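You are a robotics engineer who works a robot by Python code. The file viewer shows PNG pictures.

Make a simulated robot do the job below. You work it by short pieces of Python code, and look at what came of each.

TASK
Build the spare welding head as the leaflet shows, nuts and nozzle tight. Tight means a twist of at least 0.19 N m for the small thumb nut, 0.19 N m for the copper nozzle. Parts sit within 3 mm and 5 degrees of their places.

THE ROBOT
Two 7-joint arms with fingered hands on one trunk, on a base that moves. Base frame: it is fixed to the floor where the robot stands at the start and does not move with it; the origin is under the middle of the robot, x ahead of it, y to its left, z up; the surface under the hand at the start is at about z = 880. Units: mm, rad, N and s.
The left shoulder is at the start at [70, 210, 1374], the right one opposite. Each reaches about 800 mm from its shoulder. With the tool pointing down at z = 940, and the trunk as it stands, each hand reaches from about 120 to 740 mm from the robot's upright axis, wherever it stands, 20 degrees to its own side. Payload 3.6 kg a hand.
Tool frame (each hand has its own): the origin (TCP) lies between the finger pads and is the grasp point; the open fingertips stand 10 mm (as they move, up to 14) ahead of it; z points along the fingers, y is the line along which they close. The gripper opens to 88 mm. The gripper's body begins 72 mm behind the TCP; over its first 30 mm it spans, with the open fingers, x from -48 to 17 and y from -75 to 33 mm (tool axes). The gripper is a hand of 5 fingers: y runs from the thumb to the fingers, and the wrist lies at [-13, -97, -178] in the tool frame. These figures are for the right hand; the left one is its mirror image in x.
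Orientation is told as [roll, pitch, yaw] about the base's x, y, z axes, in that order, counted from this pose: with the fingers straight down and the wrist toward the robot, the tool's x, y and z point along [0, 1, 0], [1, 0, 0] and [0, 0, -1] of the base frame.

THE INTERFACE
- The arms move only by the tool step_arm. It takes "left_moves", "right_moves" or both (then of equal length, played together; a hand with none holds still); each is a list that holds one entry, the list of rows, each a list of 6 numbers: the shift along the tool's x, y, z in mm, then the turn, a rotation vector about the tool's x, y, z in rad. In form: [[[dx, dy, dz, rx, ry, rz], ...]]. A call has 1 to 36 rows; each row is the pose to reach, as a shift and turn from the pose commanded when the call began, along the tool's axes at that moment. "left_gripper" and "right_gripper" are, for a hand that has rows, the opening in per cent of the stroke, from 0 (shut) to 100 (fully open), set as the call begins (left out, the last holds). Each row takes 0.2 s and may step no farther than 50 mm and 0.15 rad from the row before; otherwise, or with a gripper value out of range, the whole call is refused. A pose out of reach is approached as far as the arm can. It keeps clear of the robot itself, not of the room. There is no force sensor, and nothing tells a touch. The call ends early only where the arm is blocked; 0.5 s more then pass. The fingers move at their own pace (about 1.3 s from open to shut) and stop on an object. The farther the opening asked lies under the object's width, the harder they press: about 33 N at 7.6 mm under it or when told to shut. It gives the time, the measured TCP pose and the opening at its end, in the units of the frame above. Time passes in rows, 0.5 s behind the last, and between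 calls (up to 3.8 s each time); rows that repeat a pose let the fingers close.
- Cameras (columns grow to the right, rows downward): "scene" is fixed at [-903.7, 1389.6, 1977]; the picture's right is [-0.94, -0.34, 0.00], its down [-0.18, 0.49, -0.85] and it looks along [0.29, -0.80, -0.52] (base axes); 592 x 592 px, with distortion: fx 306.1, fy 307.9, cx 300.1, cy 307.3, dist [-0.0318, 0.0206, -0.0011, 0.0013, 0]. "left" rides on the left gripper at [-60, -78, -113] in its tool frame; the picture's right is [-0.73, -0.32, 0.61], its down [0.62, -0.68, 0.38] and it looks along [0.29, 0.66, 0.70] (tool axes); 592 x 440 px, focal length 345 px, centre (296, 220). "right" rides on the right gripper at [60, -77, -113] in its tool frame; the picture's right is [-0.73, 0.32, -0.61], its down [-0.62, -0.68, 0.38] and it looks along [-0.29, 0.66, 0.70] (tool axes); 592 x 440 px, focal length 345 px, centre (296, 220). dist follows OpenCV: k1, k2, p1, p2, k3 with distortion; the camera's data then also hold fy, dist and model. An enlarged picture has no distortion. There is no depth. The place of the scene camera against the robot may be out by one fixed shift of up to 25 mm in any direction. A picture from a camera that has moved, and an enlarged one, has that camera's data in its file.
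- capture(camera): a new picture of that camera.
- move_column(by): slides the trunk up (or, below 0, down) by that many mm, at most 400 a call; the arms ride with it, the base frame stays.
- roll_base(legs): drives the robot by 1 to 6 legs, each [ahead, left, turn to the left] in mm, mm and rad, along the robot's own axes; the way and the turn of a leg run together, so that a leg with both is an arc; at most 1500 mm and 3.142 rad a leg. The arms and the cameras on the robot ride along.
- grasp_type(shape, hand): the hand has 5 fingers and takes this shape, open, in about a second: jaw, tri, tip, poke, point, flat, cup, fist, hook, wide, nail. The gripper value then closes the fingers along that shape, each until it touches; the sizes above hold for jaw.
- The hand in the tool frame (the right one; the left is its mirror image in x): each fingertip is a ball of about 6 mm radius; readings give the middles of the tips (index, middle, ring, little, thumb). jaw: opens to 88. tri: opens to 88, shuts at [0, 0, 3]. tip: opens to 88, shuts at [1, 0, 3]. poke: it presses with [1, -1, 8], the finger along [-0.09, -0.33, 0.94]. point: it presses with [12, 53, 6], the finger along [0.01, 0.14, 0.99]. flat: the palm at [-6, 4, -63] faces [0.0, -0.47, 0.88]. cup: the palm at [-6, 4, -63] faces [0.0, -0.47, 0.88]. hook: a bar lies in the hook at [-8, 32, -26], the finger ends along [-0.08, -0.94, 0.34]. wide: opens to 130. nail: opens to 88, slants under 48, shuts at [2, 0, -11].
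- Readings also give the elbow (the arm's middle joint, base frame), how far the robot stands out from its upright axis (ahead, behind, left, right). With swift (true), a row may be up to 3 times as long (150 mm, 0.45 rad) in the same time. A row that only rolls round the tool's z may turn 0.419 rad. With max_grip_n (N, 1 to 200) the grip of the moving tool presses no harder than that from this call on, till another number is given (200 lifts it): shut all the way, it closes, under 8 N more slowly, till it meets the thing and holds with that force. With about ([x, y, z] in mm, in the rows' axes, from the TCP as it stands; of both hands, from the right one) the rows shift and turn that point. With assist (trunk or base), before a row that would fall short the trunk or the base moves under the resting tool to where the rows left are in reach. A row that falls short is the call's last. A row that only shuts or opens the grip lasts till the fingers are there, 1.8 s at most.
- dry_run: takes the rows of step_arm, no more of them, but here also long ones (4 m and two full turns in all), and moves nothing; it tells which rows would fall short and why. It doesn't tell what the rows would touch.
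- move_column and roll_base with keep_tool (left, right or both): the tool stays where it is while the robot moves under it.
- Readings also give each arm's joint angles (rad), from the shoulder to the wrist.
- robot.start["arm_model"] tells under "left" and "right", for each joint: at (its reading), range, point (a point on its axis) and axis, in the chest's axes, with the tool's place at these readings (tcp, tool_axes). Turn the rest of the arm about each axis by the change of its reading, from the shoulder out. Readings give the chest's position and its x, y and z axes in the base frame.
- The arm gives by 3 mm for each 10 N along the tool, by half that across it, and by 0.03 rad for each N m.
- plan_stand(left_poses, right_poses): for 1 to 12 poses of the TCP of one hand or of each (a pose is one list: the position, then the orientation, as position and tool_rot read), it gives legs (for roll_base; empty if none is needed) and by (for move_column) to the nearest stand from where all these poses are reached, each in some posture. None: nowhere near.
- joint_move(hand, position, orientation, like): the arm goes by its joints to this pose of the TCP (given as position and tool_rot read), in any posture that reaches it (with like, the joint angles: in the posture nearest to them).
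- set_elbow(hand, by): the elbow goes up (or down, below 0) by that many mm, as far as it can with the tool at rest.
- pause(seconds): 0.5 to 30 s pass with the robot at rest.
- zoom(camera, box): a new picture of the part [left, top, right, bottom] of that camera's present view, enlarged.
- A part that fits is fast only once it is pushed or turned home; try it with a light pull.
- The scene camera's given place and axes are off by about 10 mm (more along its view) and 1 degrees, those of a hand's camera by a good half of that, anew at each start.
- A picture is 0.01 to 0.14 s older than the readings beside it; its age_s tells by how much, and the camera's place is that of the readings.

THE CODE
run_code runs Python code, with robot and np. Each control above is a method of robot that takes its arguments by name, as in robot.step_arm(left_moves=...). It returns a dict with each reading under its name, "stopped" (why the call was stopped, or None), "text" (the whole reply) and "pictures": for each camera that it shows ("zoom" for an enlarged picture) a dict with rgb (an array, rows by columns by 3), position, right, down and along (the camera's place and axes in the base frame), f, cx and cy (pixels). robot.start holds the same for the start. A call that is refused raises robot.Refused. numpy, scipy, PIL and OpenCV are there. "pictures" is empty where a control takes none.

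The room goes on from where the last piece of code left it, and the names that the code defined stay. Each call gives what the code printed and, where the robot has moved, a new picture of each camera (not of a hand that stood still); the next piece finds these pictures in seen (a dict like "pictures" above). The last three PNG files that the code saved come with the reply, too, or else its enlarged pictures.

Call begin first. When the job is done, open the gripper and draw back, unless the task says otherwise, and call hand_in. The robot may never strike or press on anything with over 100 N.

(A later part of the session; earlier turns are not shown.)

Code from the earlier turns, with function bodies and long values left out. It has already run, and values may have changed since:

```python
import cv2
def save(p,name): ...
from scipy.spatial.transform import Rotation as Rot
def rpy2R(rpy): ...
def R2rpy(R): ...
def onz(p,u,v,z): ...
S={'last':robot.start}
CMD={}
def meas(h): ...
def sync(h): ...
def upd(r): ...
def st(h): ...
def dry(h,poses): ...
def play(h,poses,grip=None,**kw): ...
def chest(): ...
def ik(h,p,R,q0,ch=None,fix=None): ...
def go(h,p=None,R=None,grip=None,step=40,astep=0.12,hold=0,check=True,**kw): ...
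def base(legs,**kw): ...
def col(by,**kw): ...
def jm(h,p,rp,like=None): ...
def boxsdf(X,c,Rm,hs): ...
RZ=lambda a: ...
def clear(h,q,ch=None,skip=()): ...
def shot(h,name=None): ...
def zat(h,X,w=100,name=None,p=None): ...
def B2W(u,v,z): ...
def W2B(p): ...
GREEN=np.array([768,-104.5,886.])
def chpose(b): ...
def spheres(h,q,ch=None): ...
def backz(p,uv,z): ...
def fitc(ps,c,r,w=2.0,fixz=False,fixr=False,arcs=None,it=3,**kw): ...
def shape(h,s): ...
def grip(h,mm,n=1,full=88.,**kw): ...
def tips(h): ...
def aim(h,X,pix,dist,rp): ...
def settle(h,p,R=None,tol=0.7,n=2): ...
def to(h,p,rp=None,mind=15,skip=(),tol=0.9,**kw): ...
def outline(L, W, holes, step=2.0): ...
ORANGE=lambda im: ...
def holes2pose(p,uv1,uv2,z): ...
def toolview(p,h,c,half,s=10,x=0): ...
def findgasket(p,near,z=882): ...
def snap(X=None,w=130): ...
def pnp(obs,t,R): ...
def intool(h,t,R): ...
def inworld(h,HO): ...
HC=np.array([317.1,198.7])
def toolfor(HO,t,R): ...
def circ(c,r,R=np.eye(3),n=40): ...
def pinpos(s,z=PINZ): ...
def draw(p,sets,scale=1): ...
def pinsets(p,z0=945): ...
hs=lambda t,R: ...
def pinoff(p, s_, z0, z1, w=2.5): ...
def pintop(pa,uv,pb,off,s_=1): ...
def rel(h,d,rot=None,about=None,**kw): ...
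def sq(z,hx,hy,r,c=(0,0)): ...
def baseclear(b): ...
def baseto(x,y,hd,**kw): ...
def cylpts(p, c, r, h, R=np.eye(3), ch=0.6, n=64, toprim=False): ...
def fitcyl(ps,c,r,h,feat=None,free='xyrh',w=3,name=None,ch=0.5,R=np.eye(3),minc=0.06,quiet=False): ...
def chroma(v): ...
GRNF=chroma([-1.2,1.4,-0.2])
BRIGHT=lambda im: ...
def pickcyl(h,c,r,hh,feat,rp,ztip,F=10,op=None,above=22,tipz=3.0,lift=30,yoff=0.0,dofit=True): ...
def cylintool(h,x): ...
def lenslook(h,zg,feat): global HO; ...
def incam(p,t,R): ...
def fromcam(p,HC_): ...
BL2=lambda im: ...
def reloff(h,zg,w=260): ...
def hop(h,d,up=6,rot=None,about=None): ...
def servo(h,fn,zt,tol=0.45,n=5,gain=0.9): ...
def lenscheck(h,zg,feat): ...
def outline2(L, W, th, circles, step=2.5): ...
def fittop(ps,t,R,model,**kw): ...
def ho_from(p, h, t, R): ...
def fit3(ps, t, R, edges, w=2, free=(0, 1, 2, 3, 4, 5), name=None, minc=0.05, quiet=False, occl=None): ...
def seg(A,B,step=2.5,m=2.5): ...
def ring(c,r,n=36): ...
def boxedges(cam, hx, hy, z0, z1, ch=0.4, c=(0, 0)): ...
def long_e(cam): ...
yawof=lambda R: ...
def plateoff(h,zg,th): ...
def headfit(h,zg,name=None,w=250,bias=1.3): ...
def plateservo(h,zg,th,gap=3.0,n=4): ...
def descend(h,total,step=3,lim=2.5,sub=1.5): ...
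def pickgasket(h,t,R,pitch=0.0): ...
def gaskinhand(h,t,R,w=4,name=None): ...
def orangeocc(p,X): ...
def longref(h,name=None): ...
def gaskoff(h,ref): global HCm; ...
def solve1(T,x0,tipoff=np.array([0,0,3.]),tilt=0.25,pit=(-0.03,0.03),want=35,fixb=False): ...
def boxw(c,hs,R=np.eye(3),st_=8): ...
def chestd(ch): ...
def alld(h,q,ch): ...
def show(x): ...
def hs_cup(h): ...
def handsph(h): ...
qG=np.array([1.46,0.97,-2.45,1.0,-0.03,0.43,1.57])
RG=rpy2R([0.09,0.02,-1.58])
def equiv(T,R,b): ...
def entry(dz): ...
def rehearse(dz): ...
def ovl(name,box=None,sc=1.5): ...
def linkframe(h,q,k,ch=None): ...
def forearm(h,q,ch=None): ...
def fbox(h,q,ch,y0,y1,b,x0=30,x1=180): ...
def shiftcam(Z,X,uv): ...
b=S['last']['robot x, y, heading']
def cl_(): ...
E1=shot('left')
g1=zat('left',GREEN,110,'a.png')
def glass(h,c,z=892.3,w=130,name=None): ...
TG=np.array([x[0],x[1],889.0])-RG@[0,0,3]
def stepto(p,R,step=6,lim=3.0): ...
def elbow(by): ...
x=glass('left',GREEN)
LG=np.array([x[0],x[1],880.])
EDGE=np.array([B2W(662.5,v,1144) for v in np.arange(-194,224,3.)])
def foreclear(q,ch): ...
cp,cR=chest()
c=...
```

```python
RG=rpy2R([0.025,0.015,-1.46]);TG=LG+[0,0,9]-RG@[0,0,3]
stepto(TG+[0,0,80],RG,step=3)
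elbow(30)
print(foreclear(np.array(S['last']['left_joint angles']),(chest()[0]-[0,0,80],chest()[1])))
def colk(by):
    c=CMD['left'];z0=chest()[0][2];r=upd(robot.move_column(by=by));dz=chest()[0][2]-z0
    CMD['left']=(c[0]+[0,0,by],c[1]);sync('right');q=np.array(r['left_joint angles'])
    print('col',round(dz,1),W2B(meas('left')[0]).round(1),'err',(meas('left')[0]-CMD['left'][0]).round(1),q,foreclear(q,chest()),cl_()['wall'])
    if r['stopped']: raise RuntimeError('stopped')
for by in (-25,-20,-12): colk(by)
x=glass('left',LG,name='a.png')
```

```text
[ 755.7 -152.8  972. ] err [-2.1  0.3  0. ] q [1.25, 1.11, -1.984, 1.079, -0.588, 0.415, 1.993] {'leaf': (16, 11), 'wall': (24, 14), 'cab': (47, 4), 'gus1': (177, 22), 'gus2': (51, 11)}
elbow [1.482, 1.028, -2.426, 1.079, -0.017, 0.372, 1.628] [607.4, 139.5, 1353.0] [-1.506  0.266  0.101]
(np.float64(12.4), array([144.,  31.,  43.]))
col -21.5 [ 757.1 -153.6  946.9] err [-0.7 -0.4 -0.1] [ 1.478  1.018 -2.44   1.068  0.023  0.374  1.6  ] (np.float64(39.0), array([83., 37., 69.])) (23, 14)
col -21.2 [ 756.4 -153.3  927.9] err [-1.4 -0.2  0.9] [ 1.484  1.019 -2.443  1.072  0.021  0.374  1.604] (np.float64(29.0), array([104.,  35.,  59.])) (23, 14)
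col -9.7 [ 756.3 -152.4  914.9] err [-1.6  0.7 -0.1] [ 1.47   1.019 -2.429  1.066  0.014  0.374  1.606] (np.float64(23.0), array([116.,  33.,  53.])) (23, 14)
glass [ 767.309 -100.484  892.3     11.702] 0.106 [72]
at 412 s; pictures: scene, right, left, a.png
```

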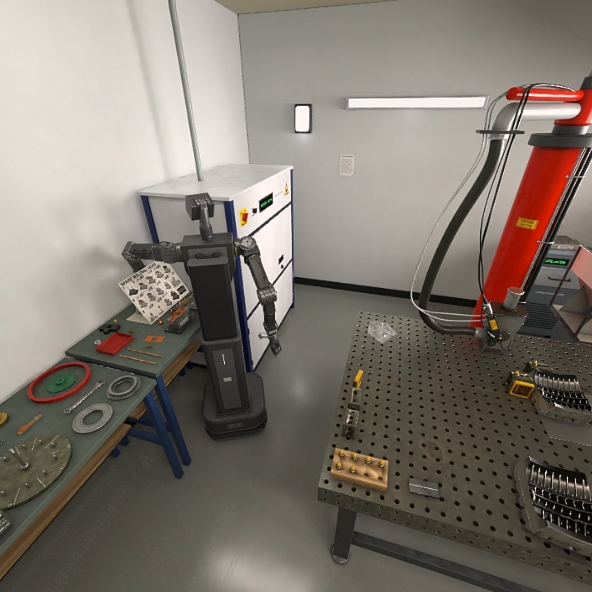

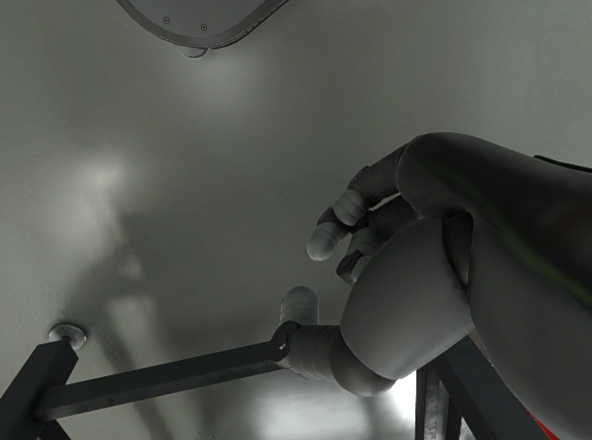

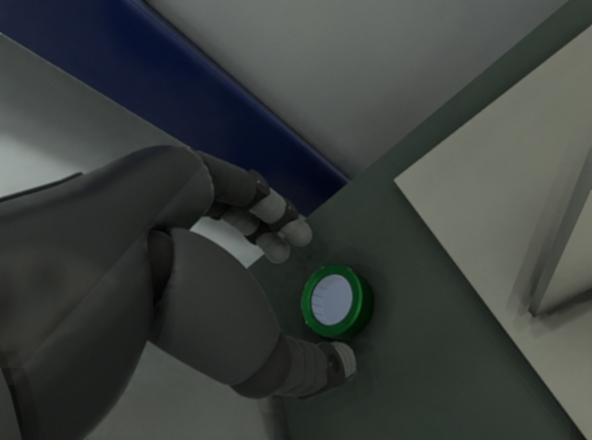

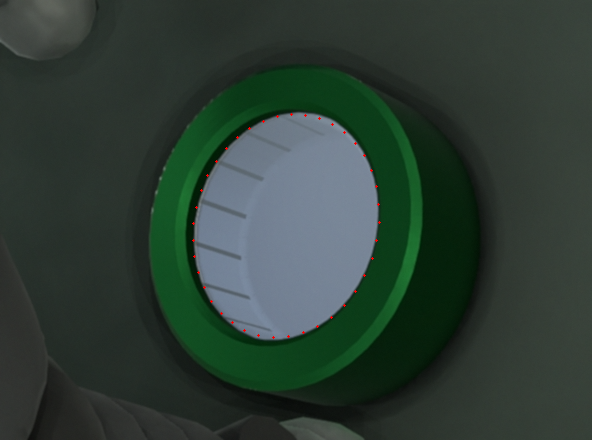

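```python
rel('left',B2W(1.8,-0.5,0))
for by in (-10,-7,-5):
    colk(by)
    if abs(meas('left')[0][2]-CMD['left'][0][2])>2.5: raise RuntimeError('touch')
play('left',[CMD['left']]*4,grip=0,max_grip_n=10);st('left');print(tips('left').tolist())
colk(12)
g=zat('left',meas('left')[0]-[0,0,8],150,'a.png')
```

```text
col -12.4 [ 757.8 -154.2  905.2] err [-1.7 -0.7  0.2] [ 1.473  1.021 -2.419  1.061 -0.017  0.38   1.634] (np.float64(20.1), array([130.,  32.,  50.])) (21, 14)
col -5.7 [ 758.8 -154.5  897.7] err [-0.7 -0.9 -0.3] [ 1.464  1.021 -2.412  1.056 -0.019  0.384  1.632] (np.float64(16.4), array([138.,  32.,  47.])) (21, 14)
col -4.7 [ 759.5 -153.5  892.8] err [-0.1  0.1 -0.2] [ 1.459  1.019 -2.409  1.051 -0.016  0.384  1.628] (np.float64(13.1), array([143.,  30.,  44.])) (21, 14)
left t 416.5 pos [768.2 -99.8 892.8] rpy [0.024, 0.013, -1.456] open 25.7 err [-0.337  0.138 -0.199] q [1.459, 1.019, -2.409, 1.051, -0.016, 0.384, 1.627]
[[-8.8, 19.9, 4.1], [7.7, 18.4, 3.2], [21.4, -6.5, -52.3], [30.0, -5.6, -57.2], [0.1, -21.6, 3.5]]
col 9.9 [ 759.1 -154.1  905.1] err [-0.5 -0.5  0.1] [ 1.478  1.023 -2.424  1.065 -0.017  0.38   1.634] (np.float64(21.3), array([130.,  33.,  51.])) (20, 14)
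at 417 s; pictures: scene, right, left, a.png
```

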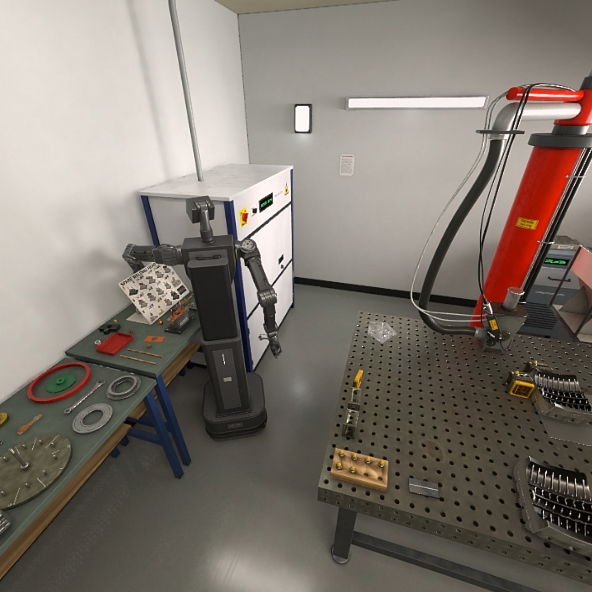

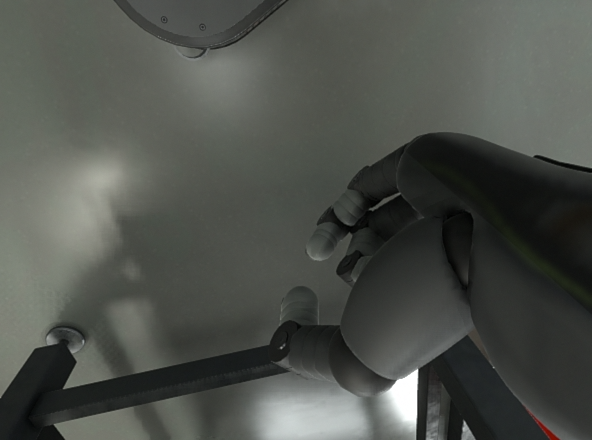

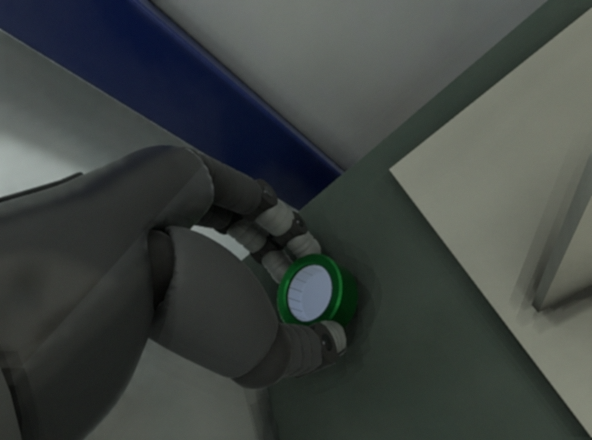

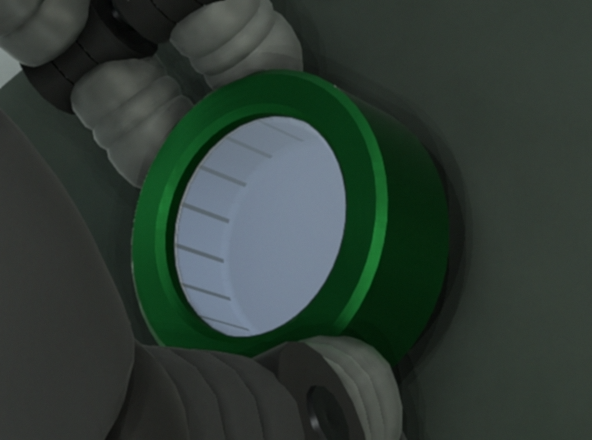

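```python
colk(30);colk(37)
def entry(dz):
    du=np.interp(dz,[0,80,110,140,170,200],[0,5,10,11,6,1]);ro=np.interp(dz,[0,80,110,140,170,200],[0.09,0.12,0.13,0.11,0.13,0.13])
    return TG+B2W(du,0,dz),rpy2R([ro,0.02,-1.58])
for dz in (80,105,125,145,170,200,250,305): stepto(*entry(dz),step=12 if dz>170 else 6)
go('left',TG+B2W(-55,0,310),step=20)
baseto(-150,103,-1.025)
base([[0,0,0-S['last']['robot x, y, heading'][2]]]);st('left')
```

```text
col 27.8 [ 759.  -153.8  935.6] err [-0.6 -0.2  0.6] [ 1.484  1.023 -2.431  1.068 -0.01   0.38   1.63 ] (np.float64(34.2), array([100.,  37.,  64.])) (21, 14)
col 39.2 [ 758.7 -153.9  971.9] err [-0.9 -0.3 -0.1] [ 1.471  1.021 -2.421  1.061 -0.01   0.38   1.627] (np.float64(52.0), array([62., 42., 81.])) (21, 14)
[ 763.4 -153.6  971.2] err [ 0.6 -0.4 -0.8] q [1.415, 1.056, -2.288, 1.075, -0.234, 0.374, 1.627] {'leaf': (24, 11), 'wall': (24, 14), 'cab': (48, 4), 'gus1': (189, 21), 'gus2': (56, 11)}
[ 767.2 -153.4  997.2] err [ 0.3 -0.2  0.2] q [1.459, 1.114, -2.238, 1.134, -0.45, 0.387, 1.792] {'leaf': (16, 11), 'wall': (20, 14), 'cab': (47, 4), 'gus1': (198, 11), 'gus2': (67, 11)}
[ 766.6 -153.1 1017.2] err [-1.7 -0.1  0.2] q [1.541, 1.141, -2.265, 1.175, -0.553, 0.424, 1.899] {'leaf': (8, 11), 'wall': (17, 14), 'cab': (47, 4), 'gus1': (205, 11), 'gus2': (81, 11)}
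[ 767.7 -152.6 1037.9] err [-0.3  0.6  0.9] q [1.588, 1.182, -2.238, 1.216, -0.681, 0.464, 2.007] {'leaf': (12, 11), 'wall': (16, 14), 'cab': (48, 4), 'gus1': (210, 11), 'gus2': (94, 11)}
[ 762.6 -153.7 1061.2] err [-1.2 -0.7 -0.8] q [1.627, 1.241, -2.187, 1.302, -0.89, 0.483, 2.175] {'leaf': (24, 11), 'wall': (23, 14), 'cab': (50, 4), 'gus1': (216, 11), 'gus2': (110, 11)}
[ 757.6 -152.4 1092.3] err [-1.3  0.7  0.3] q [1.691, 1.3, -2.133, 1.382, -1.07, 0.564, 2.33] {'leaf': (47, 11), 'wall': (29, 14), 'cab': (48, 4), 'gus1': (230, 11), 'gus2': (125, 3)}
[ 758.4 -152.3 1142.8] err [-0.5  0.8  0.8] q [1.817, 1.351, -2.103, 1.438, -1.176, 0.7, 2.433] {'leaf': (74, 4), 'wall': (29, 14), 'cab': (48, 4), 'gus1': (261, 11), 'gus2': (143, 3)}
[ 757.9 -152.8 1197.6] err [-0.9  0.3  0.6] q [1.922, 1.379, -2.04, 1.466, -1.243, 0.857, 2.506] {'leaf': (91, 0), 'wall': (29, 14), 'cab': (48, 4), 'gus1': (280, 31), 'gus2': (175, 3)}
base [-148.8, 98.0, -1.022] [-150.9, 97.6, 1393.1]
base [-149.9, 95.8, -0.01] [-149.3, 97.8, 1392.7]
left t 436.4 pos [ 356.3  519.4 1204.5] rpy [0.124, 0.016, -0.564] open 25.1 err [0. 0. 0.] q [1.96, 1.461, -2.025, 1.73, -1.442, 0.866, 2.765]
at 436 s; pictures: scene, right, left
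```

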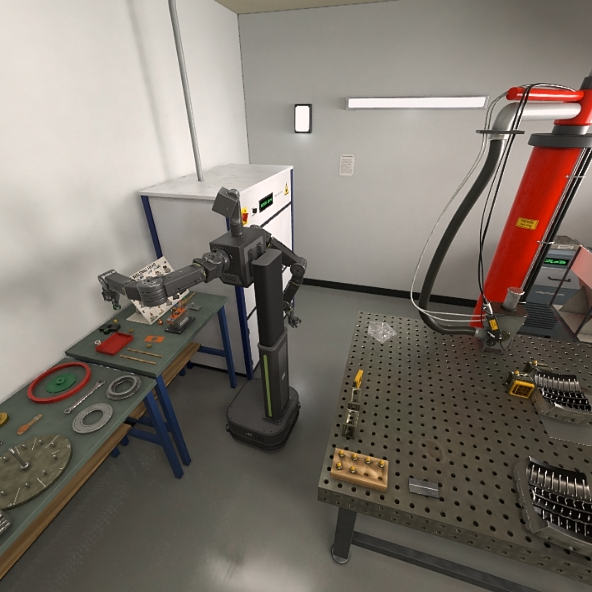

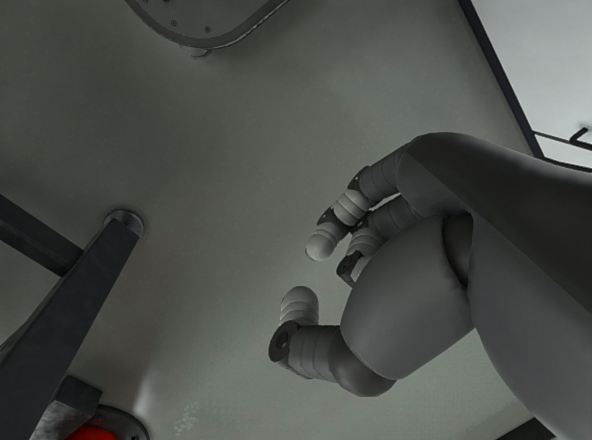

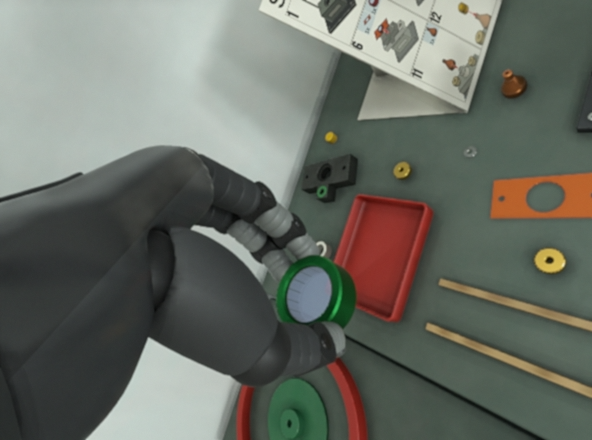

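```python
q0=np.array(S['last']['left_joint angles'])
for bx,by,hd in ((-176,-67,0),(-176,-150,0),(-230,-130,0),(-250,0,-0.3)):
    ch=(np.array([bx,by,1393.]),RZ(hd));out=[]
    for z in (1075,980):
        q,e=ik('left',np.array([317,199,z]),rpy2R([0,0,-0.62]),q0,ch,fix=(2,-2.2));out.append((q.round(2),round(e,1)))
    print(bx,by,hd,out)
```

```text
-176 -67 0 [(array([ 1.7 ,  1.16, -2.2 ,  1.8 , -1.48,  0.4 ,  3.  ]), np.float64(17.2)), (array([ 1.44,  1.02, -2.2 ,  1.61, -1.52,  0.18,  3.  ]), np.float64(13.5))]
-176 -150 0 [(array([ 1.71,  1.29, -2.2 ,  1.73, -1.35,  0.45,  2.76]), np.float64(0.0)), (array([ 1.44,  1.13, -2.2 ,  1.53, -1.03,  0.22,  2.42]), np.float64(0.0))]
-230 -130 0 [(array([ 1.69,  1.09, -2.2 ,  1.54, -1.18,  0.43,  2.69]), np.float64(0.0)), (array([ 1.44,  0.95, -2.2 ,  1.33, -0.8 ,  0.26,  2.29]), np.float64(0.0))]
-250 0 -0.3 [(array([ 1.7 ,  1.36, -2.2 ,  1.74, -1.44,  0.41,  3.  ]), np.float64(26.8)), (array([ 1.42,  1.18, -2.2 ,  1.56, -1.42,  0.15,  3.  ]), np.float64(20.4))]
at 436 s; pictures: none, as the robot has not moved
```

```python
baseto(-230,96,0.0);baseto(-230,-135,0.0)
to('left',[317,199,1075],[0.02,0.01,-0.62],tol=None,step=25)
GL2=lambda im:(im[...,1]-0.5*im[...,0]-0.5*im[...,2])/(im.sum(-1)+25)
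def lensinhand(h,feat,z0=13.0,name='a.png'):
    P_,R_=meas(h);t=P_+R_@[0.5,-0.3,z0];p=zat(h,t+[0,0,6],140)
    x=fitcyl([p],t,17.15,12.8,feat,free='xyz',w=3,minc=0.03,quiet=True)
    x=fitcyl([p],x[:3],17.15,12.8,feat,free='xyzab',w=1.2,name=name,minc=0.03)
    Rl=Rot.from_rotvec([x[5]/20,x[6]/20,0]).as_matrix();print('in tool',ho_from(p,h,x[:3],Rl)[0])
    return incam(p,x[:3],Rl),ho_from(p,h,x[:3],Rl)
HCm,HO=lensinhand('left',GL2)
```

```text
base [-227.3, 96.6, -0.001] [-230.6, 99.1, 1392.3]
base [-232.9, -133.0, 0.001] [-231.5, -129.7, 1393.0]
left t 443.2 pos [ 315.4  195.4 1076.6] rpy [0.024, 0.012, -0.618] open 25.7 err [-1.6 -3.6  1.6] q [1.625, 1.114, -2.096, 1.564, -1.349, 0.471, 2.808]
cyl [ 315.14  196.75 1064.29] r 17.15 h 12.80 tilt [ 0.02  -0.006] med 0.023 [50]
in tool [ 0.387 -1.545 13.166]
at 443 s; pictures: scene, right, left, a.png
```

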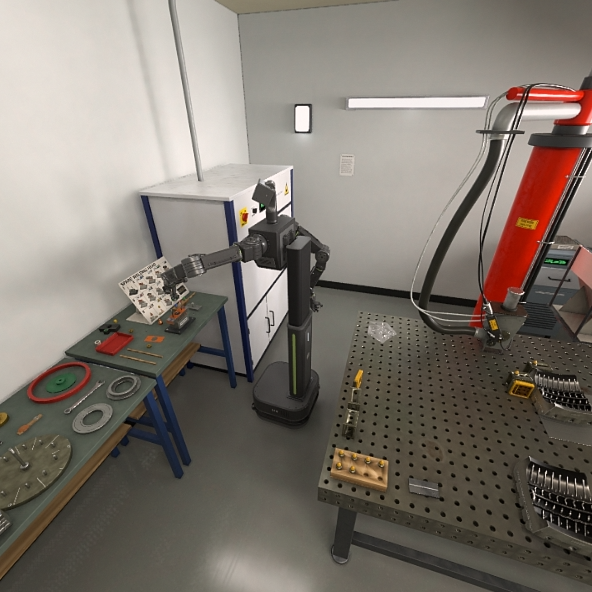

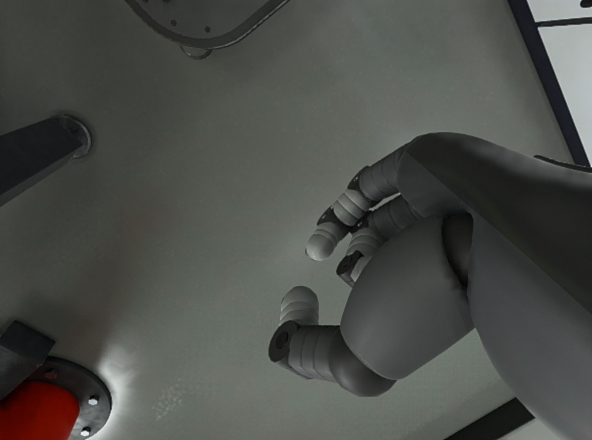

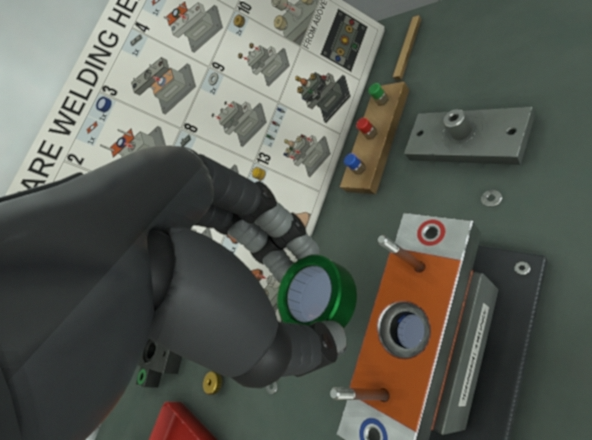

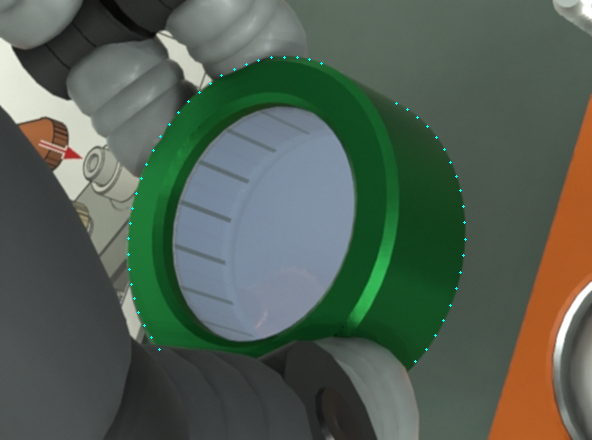

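```python
def placelens(h,zg):
    Pt,Rt=toolfor(HO,[*HC,zg+9],np.eye(3));Rt=rpy2R(np.r_[R2rpy(Rt)[:2]*0.7,-0.62]);Pt=np.r_[HC-[0,1],zg+9]-Rt@HO[0]
    to(h,[Pt[0],Pt[1],1050],Rt,mind=None)
    to(h,Pt,Rt,mind=None,step=12,tol=None)
    d=reloff(h,zg);hop(h,[-d[0],-d[1],2.0-d[2]],up=1)
    d=servo(h,lambda:reloff(h,zg),2.0)
    zat(h,[*HC,zg+3],130,'a.png');return d
d=placelens('left',971)
```

```text
left t 445.1 pos [ 318.8  195.9 1050.4] rpy [0.002, 0.001, -0.62] open 25.5 err [ 0.654 -0.528  0.4  ] q [1.524, 1.082, -2.054, 1.492, -1.253, 0.428, 2.7]
left t 446.6 pos [316.9 195.2 994.3] rpy [0.002, 0.001, -0.62] open 25.2 err [-1.246 -1.228  1.141] q [1.346, 1.011, -1.991, 1.368, -1.155, 0.344, 2.555]
fit [318.35 198.62 969.81] rot [0.    0.    0.079] med 0.047 [101]
off [-1.5  -2.88 11.8 ]
fit [317.54 198.03 969.55] rot [0.    0.    0.081] med 0.047 [96]
off [ 1.   -0.64  1.69]
fit [317.65 197.38 969.74] rot [0.    0.    0.079] med 0.041 [97]
off [-0.11  0.32  1.92]
at 450 s; pictures: scene, left, a.png
```

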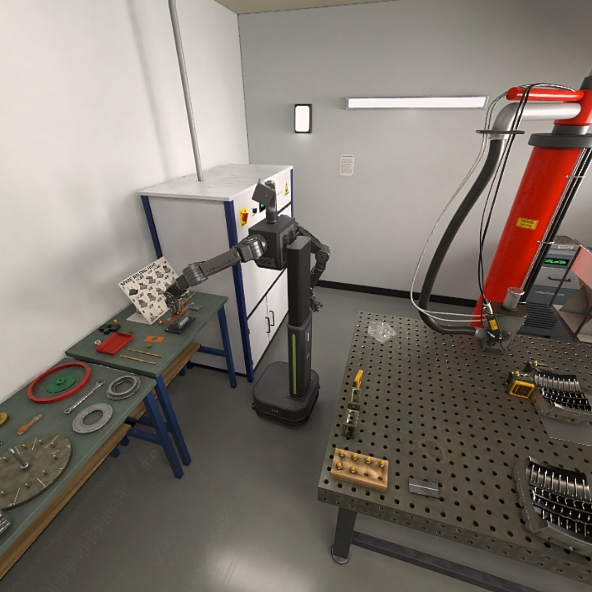

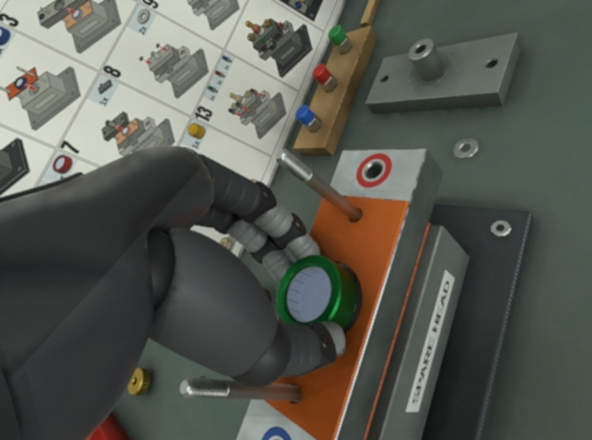

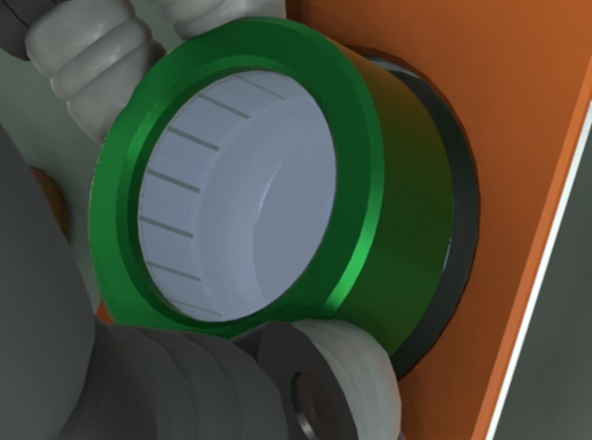

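```python
import inspect
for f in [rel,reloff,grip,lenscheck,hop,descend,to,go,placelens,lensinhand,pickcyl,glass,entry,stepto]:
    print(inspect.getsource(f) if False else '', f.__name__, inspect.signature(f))
print(reloff('left',971))
st()
```

```text
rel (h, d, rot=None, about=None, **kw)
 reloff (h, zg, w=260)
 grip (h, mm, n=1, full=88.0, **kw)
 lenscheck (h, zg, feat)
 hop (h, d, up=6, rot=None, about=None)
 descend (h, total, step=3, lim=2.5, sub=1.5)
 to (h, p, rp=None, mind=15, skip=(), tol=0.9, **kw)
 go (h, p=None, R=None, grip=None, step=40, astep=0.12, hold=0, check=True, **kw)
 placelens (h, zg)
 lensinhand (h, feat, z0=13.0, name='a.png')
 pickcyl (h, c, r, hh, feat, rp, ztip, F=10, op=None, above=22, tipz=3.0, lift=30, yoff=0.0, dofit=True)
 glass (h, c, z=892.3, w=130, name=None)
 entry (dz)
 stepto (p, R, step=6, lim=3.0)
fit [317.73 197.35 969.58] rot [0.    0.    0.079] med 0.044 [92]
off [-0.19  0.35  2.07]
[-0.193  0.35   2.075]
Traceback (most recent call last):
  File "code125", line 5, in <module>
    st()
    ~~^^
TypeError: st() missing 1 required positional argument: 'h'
at 450 s; pictures: 738_zoom.png
```

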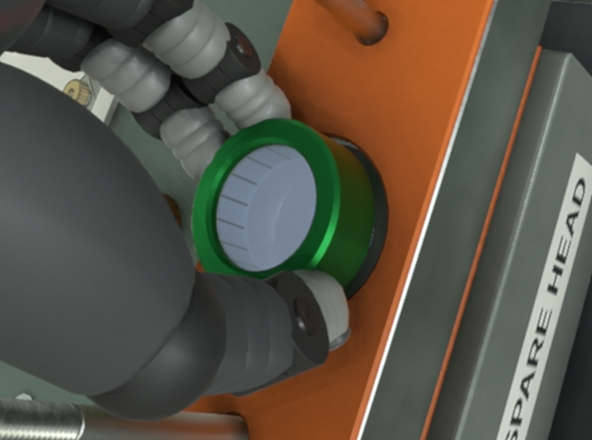

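```python
st('left')
rel('left',[0,0,-5.5],step=1.5)
st('left')
print(reloff('left',971))
```

```text
left t 450.3 pos [318.5 196.1 984.3] rpy [0.002, -0.001, -0.62] open 25.8 err [-0.244 -3.785  0.63 ] q [1.3, 0.998, -1.957, 1.33, -1.117, 0.346, 2.498]
left t 451.6 pos [318.1 197.  979.2] rpy [0.004, -0.001, -0.62] open 24.1 err [-0.644 -2.885  1.03 ] q [1.281, 0.991, -1.944, 1.314, -1.103, 0.342, 2.477]
fit [316.8  199.33 969.64] rot [0.    0.    0.076] med 0.036 [91]
off [ 0.03  0.23 -2.76]
[ 0.027  0.234 -2.764]
at 452 s; pictures: scene, left, 740_zoom.png
```

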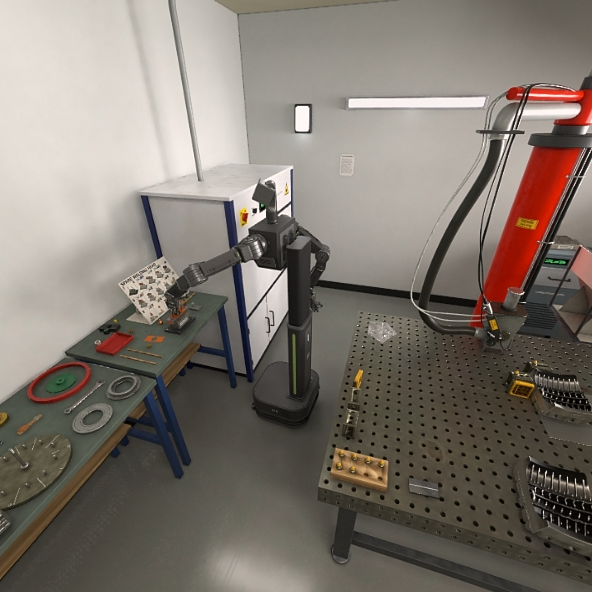

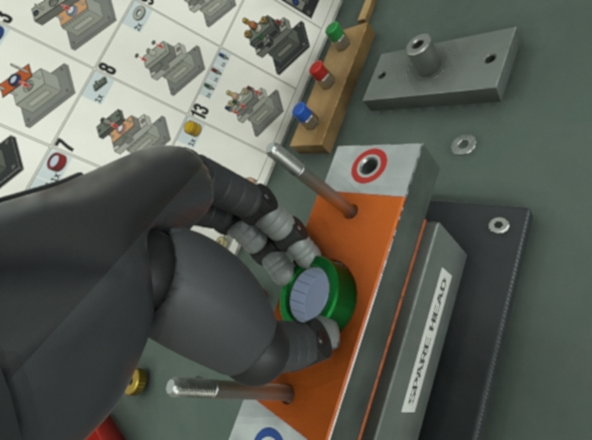

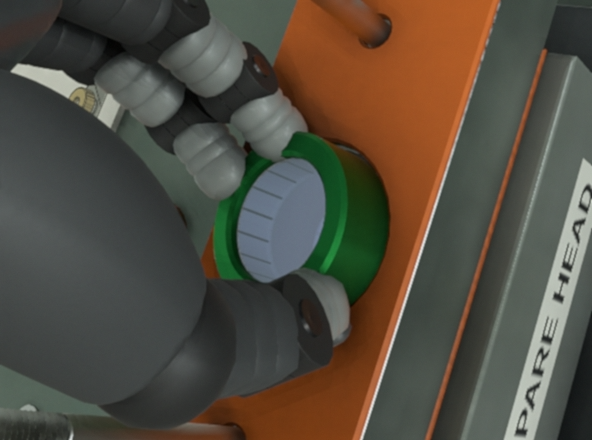

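```python
grip('left',42,n=4,max_grip_n=200)
st('left')
rel('left',[0,0,25],step=8)
rel('left',[0,0,50],step=20)
print(lenscheck('left',971,GL2))
```

```text
left t 454.1 pos [317.9 198.7 980. ] rpy [0.002, -0.001, -0.62] open 42.4 err [-0.844 -1.185  1.83 ] q [1.279, 0.991, -1.943, 1.314, -1.101, 0.342, 2.475]
fit [317.43 198.62 969.24] rot [0.    0.    0.077] med 0.034 [150]
glass [317.183 199.125 976.243  11.794] 0.091 [72] rel [-0.249  0.502  7.   ]
None
at 457 s; pictures: scene, left, a.png
```

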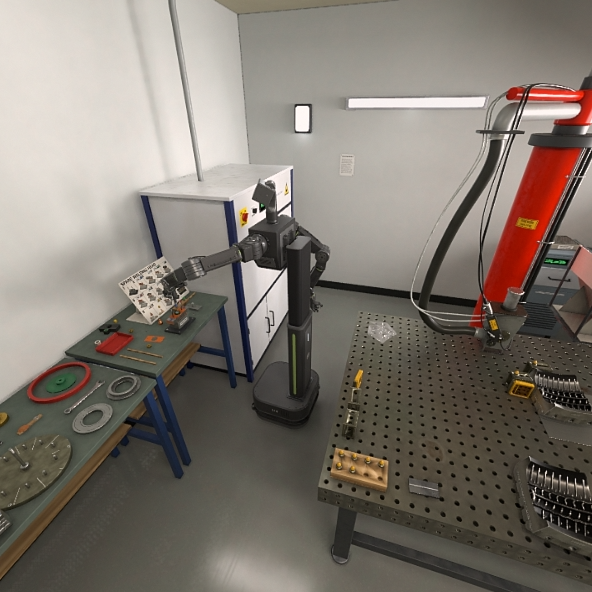

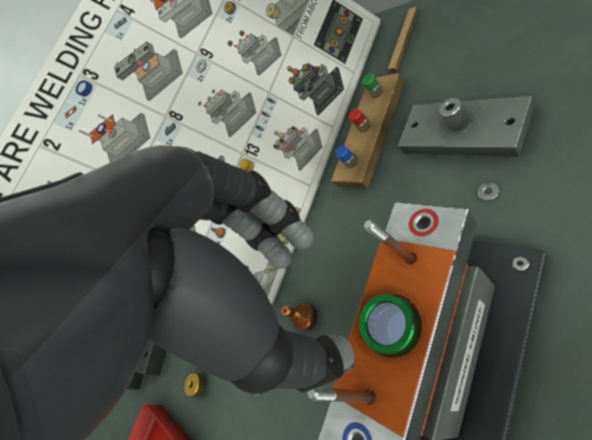

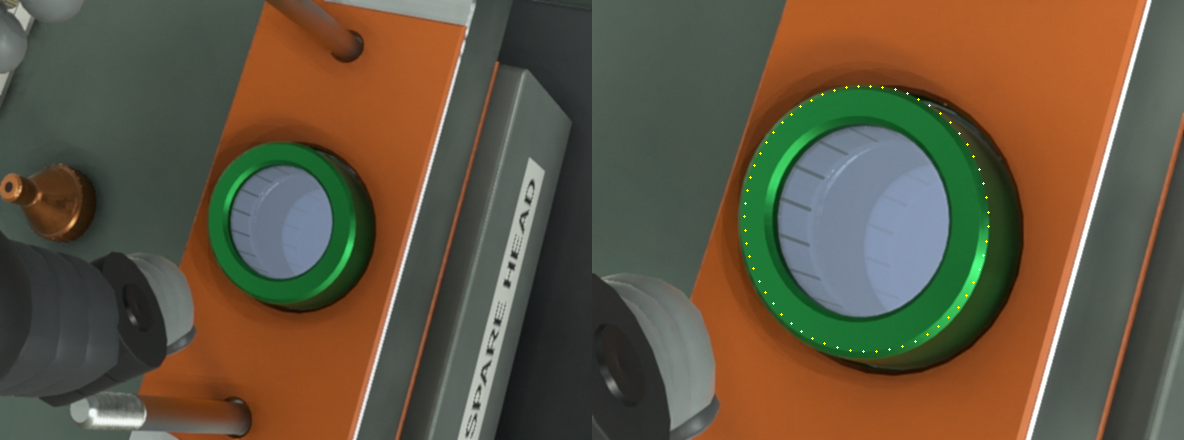

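```python
import inspect
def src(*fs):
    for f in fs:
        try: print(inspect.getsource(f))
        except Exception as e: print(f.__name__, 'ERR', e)
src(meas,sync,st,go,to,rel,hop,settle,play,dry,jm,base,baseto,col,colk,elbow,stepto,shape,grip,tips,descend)
```

```text
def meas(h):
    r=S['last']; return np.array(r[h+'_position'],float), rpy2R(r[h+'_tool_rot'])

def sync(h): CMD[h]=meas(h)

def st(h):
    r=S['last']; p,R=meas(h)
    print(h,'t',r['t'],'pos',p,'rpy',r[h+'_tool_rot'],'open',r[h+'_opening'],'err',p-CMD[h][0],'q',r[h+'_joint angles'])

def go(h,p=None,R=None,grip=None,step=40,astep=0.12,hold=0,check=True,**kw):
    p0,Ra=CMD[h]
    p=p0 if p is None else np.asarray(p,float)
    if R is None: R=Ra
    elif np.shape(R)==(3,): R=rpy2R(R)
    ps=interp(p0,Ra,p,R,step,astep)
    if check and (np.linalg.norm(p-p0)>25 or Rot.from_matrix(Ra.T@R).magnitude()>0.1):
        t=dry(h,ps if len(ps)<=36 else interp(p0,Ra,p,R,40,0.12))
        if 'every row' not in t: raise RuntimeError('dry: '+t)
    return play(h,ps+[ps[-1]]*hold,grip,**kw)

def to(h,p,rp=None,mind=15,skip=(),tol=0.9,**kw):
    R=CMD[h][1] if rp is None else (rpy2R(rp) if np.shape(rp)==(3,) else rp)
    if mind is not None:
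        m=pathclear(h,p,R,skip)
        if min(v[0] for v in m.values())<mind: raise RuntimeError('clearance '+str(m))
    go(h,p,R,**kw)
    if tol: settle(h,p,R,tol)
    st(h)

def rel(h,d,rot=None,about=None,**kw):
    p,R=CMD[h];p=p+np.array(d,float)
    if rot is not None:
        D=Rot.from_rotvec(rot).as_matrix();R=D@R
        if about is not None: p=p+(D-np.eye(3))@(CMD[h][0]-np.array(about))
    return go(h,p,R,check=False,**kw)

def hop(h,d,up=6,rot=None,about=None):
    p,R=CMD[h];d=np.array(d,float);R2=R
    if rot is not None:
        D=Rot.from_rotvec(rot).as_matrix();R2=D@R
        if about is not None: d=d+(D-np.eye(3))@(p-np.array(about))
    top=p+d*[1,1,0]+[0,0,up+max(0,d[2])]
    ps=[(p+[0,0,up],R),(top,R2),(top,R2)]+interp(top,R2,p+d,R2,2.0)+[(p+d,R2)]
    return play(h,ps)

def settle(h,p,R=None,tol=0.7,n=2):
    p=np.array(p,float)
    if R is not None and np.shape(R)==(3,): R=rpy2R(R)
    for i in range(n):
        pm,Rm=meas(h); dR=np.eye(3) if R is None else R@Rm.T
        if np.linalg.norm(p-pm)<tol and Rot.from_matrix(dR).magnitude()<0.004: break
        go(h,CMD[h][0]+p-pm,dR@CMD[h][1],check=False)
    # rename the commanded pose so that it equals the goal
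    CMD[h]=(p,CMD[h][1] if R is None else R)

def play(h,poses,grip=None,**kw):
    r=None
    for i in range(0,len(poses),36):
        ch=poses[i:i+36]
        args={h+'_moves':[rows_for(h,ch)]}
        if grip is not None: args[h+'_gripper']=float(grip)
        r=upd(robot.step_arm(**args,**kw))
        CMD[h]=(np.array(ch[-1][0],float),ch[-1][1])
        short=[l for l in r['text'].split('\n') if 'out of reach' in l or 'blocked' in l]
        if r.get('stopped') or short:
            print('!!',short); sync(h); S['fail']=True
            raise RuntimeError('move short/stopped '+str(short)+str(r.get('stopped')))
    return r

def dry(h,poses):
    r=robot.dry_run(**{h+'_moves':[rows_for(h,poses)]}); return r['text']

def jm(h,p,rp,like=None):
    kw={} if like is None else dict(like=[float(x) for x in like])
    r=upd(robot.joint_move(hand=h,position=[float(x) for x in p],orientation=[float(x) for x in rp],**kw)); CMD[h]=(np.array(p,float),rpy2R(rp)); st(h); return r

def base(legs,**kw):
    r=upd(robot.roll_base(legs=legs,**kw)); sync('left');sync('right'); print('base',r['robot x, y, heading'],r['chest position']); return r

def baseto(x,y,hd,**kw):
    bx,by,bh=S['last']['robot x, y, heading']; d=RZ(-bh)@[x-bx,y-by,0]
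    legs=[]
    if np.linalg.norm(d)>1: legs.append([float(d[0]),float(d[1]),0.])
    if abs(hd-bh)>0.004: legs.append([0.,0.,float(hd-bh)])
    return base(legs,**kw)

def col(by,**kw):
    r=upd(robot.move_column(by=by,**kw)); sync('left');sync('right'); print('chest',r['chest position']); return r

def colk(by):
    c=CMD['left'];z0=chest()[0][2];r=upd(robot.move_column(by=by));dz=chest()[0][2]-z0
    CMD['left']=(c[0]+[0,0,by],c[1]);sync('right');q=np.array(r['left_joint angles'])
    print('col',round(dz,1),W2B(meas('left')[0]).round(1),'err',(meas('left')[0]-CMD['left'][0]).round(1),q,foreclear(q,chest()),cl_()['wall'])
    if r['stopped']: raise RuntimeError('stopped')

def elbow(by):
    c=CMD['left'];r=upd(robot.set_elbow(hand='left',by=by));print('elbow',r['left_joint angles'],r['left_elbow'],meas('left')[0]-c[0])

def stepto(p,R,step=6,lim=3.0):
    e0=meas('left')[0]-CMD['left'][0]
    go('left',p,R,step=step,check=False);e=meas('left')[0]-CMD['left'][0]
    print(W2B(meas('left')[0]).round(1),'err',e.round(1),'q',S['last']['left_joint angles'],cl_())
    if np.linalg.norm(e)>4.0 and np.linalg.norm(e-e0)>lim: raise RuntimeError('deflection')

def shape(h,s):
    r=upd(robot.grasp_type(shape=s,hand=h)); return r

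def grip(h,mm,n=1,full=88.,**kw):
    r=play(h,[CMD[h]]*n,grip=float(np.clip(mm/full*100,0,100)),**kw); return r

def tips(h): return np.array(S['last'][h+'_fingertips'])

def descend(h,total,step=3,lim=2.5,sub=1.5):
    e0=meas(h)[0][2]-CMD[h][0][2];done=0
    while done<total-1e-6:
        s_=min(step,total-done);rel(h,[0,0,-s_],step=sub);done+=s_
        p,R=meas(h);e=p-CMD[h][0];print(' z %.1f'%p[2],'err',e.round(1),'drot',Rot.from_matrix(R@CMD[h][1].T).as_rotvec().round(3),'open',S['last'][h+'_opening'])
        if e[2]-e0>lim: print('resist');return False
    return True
at 457 s; pictures: none, as the robot has not moved
```

```python
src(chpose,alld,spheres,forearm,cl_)
print(W2B(TG))
x0=np.array([0.86,2.0,-1.0,-0.6,1.46,0.97,-2.45,1.0,0,0.43,1.57])
TR_=np.array([761,29,889.])
print(W2B(TR_))
xs=solve1(TR_,x0)
xg=solve1(np.r_[TG[:2],889],np.array([0.87,1.04,-1.025,-0.6,1.46,0.97,-2.45,1.0,0,0.43,1.57]),fixb=True)
```

```text
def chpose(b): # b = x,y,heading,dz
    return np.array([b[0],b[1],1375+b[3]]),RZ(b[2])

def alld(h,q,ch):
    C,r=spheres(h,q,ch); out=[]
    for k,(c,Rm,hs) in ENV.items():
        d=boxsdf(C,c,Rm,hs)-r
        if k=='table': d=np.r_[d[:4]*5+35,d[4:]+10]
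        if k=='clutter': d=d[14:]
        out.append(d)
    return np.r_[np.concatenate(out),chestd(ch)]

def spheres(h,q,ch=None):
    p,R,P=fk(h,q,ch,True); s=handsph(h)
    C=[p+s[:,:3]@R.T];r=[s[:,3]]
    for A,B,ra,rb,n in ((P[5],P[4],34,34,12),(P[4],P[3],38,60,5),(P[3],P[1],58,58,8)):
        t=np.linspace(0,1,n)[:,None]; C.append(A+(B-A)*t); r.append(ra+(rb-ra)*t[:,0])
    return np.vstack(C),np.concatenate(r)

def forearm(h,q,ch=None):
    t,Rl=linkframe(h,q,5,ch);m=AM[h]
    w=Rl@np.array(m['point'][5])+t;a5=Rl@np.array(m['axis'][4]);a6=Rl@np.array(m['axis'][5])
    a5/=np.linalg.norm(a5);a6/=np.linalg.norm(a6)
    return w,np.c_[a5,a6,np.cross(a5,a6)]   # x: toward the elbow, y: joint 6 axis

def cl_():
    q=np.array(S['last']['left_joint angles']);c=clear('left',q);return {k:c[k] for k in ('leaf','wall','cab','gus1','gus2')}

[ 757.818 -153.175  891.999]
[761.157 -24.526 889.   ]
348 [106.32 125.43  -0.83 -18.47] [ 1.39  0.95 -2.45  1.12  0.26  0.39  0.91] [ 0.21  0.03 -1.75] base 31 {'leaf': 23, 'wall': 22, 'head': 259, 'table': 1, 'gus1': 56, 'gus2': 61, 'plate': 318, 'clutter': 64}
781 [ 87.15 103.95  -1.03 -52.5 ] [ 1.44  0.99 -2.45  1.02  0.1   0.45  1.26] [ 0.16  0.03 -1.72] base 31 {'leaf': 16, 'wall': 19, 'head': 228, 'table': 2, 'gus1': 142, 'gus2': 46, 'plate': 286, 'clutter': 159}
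at 457 s; pictures: none, as the robot has not moved
```

```python
def ev(b,p,rp,q0,fix=None):
    q,e=ik('left',np.array(p,float),rpy2R(rp),np.array(q0,float),chpose(b),fix=fix)
    c=clear('left',q,chpose(b),skip=('cab',))
    print(np.round(b,2),np.round(W2B(p)),rp,q.round(2),round(e,1),{k:v for k,v in c.items() if k in('leaf','wall','gus1','gus2','head')},'fore',foreclear(q,chpose(b)))
    return q
for dz in (-60,-75,-90):
    ev([87,104,-1.025,dz],[766.7,-99.6,892.5],[0.025,0.015,-1.46],[1.46,0.97,-2.45,1.0,0,0.43,1.57],fix=(2,-2.43))
for tl in (0.03,0.08,0.12):
    for hd in (-1.0,-0.7):
        x0[2]=hd
        xs=solve1(TR_,x0,tilt=tl,want=30)
```

```text
[ 87.   104.    -1.02 -60.  ] [ 758. -153.  892.] [0.025, 0.015, -1.46] [ 1.46  1.01 -2.43  1.04  0.03  0.39  1.59] 0.0 {'leaf': (15, 22), 'wall': (19, 14), 'head': (221, 37), 'gus1': (137, 28), 'gus2': (31, 11)} fore (np.float64(12.8), array([143.,  30.,  44.]))
[ 87.   104.    -1.02 -75.  ] [ 758. -153.  892.] [0.025, 0.015, -1.46] [ 1.51  1.05 -2.43  1.09 -0.09  0.38  1.69] 0.0 {'leaf': (15, 22), 'wall': (19, 14), 'head': (209, 37), 'gus1': (130, 29), 'gus2': (31, 11)} fore (np.float64(14.1), array([150.,  30.,  45.]))
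[ 87.   104.    -1.02 -90.  ] [ 758. -153.  892.] [0.025, 0.015, -1.46] [ 1.57  1.08 -2.43  1.14 -0.21  0.39  1.79] 0.0 {'leaf': (14, 23), 'wall': (19, 14), 'head': (197, 37), 'gus1': (123, 29), 'gus2': (31, 11)} fore (np.float64(15.2), array([158.,  29.,  46.]))
279 [103.53 122.05  -0.84 -19.85] [ 1.39  0.95 -2.45  1.1   0.21  0.37  1.3 ] [ 0.03  0.03 -1.45] base 33 {'leaf': 24, 'wall': 19, 'head': 258, 'table': 2, 'gus1': 75, 'gus2': 73, 'plate': 316, 'clutter': 66}
279 [103.52 122.03  -0.84 -19.83] [ 1.39  0.95 -2.45  1.1   0.21  0.37  1.3 ] [ 0.03  0.03 -1.45] base 33 {'leaf': 24, 'wall': 19, 'head': 258, 'table': 2, 'gus1': 75, 'gus2': 73, 'plate': 316, 'clutter': 66}
159 [103.8  122.55  -0.84 -19.78] [ 1.39  0.95 -2.45  1.11  0.21  0.37  1.2 ] [ 0.08  0.03 -1.54] base 33 {'leaf': 23, 'wall': 20, 'head': 258, 'table': 2, 'gus1': 70, 'gus2': 69, 'plate': 316, 'clutter': 65}
159 [103.8  122.55  -0.84 -19.77] [ 1.39  0.95 -2.45  1.11  0.21  0.37  1.2 ] [ 0.08  0.03 -1.54] base 33 {'leaf': 23, 'wall': 20, 'head': 258, 'table': 2, 'gus1': 70, 'gus2': 69, 'plate': 316, 'clutter': 65}
116 [104.14 123.16  -0.84 -19.67] [ 1.39  0.95 -2.45  1.11  0.22  0.38  1.12] [ 0.12  0.03 -1.6 ] base 33 {'leaf': 23, 'wall': 21, 'head': 258, 'table': 1, 'gus1': 65, 'gus2': 66, 'plate': 316, 'clutter': 65}
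116 [104.14 123.15  -0.84 -19.68] [ 1.39  0.95 -2.45  1.11  0.22  0.38  1.12] [ 0.12  0.03 -1.6 ] base 33 {'leaf': 23, 'wall': 21, 'head': 258, 'table': 1, 'gus1': 65, 'gus2': 66, 'plate': 316, 'clutter': 65}
at 457 s; pictures: none, as the robot has not moved
```

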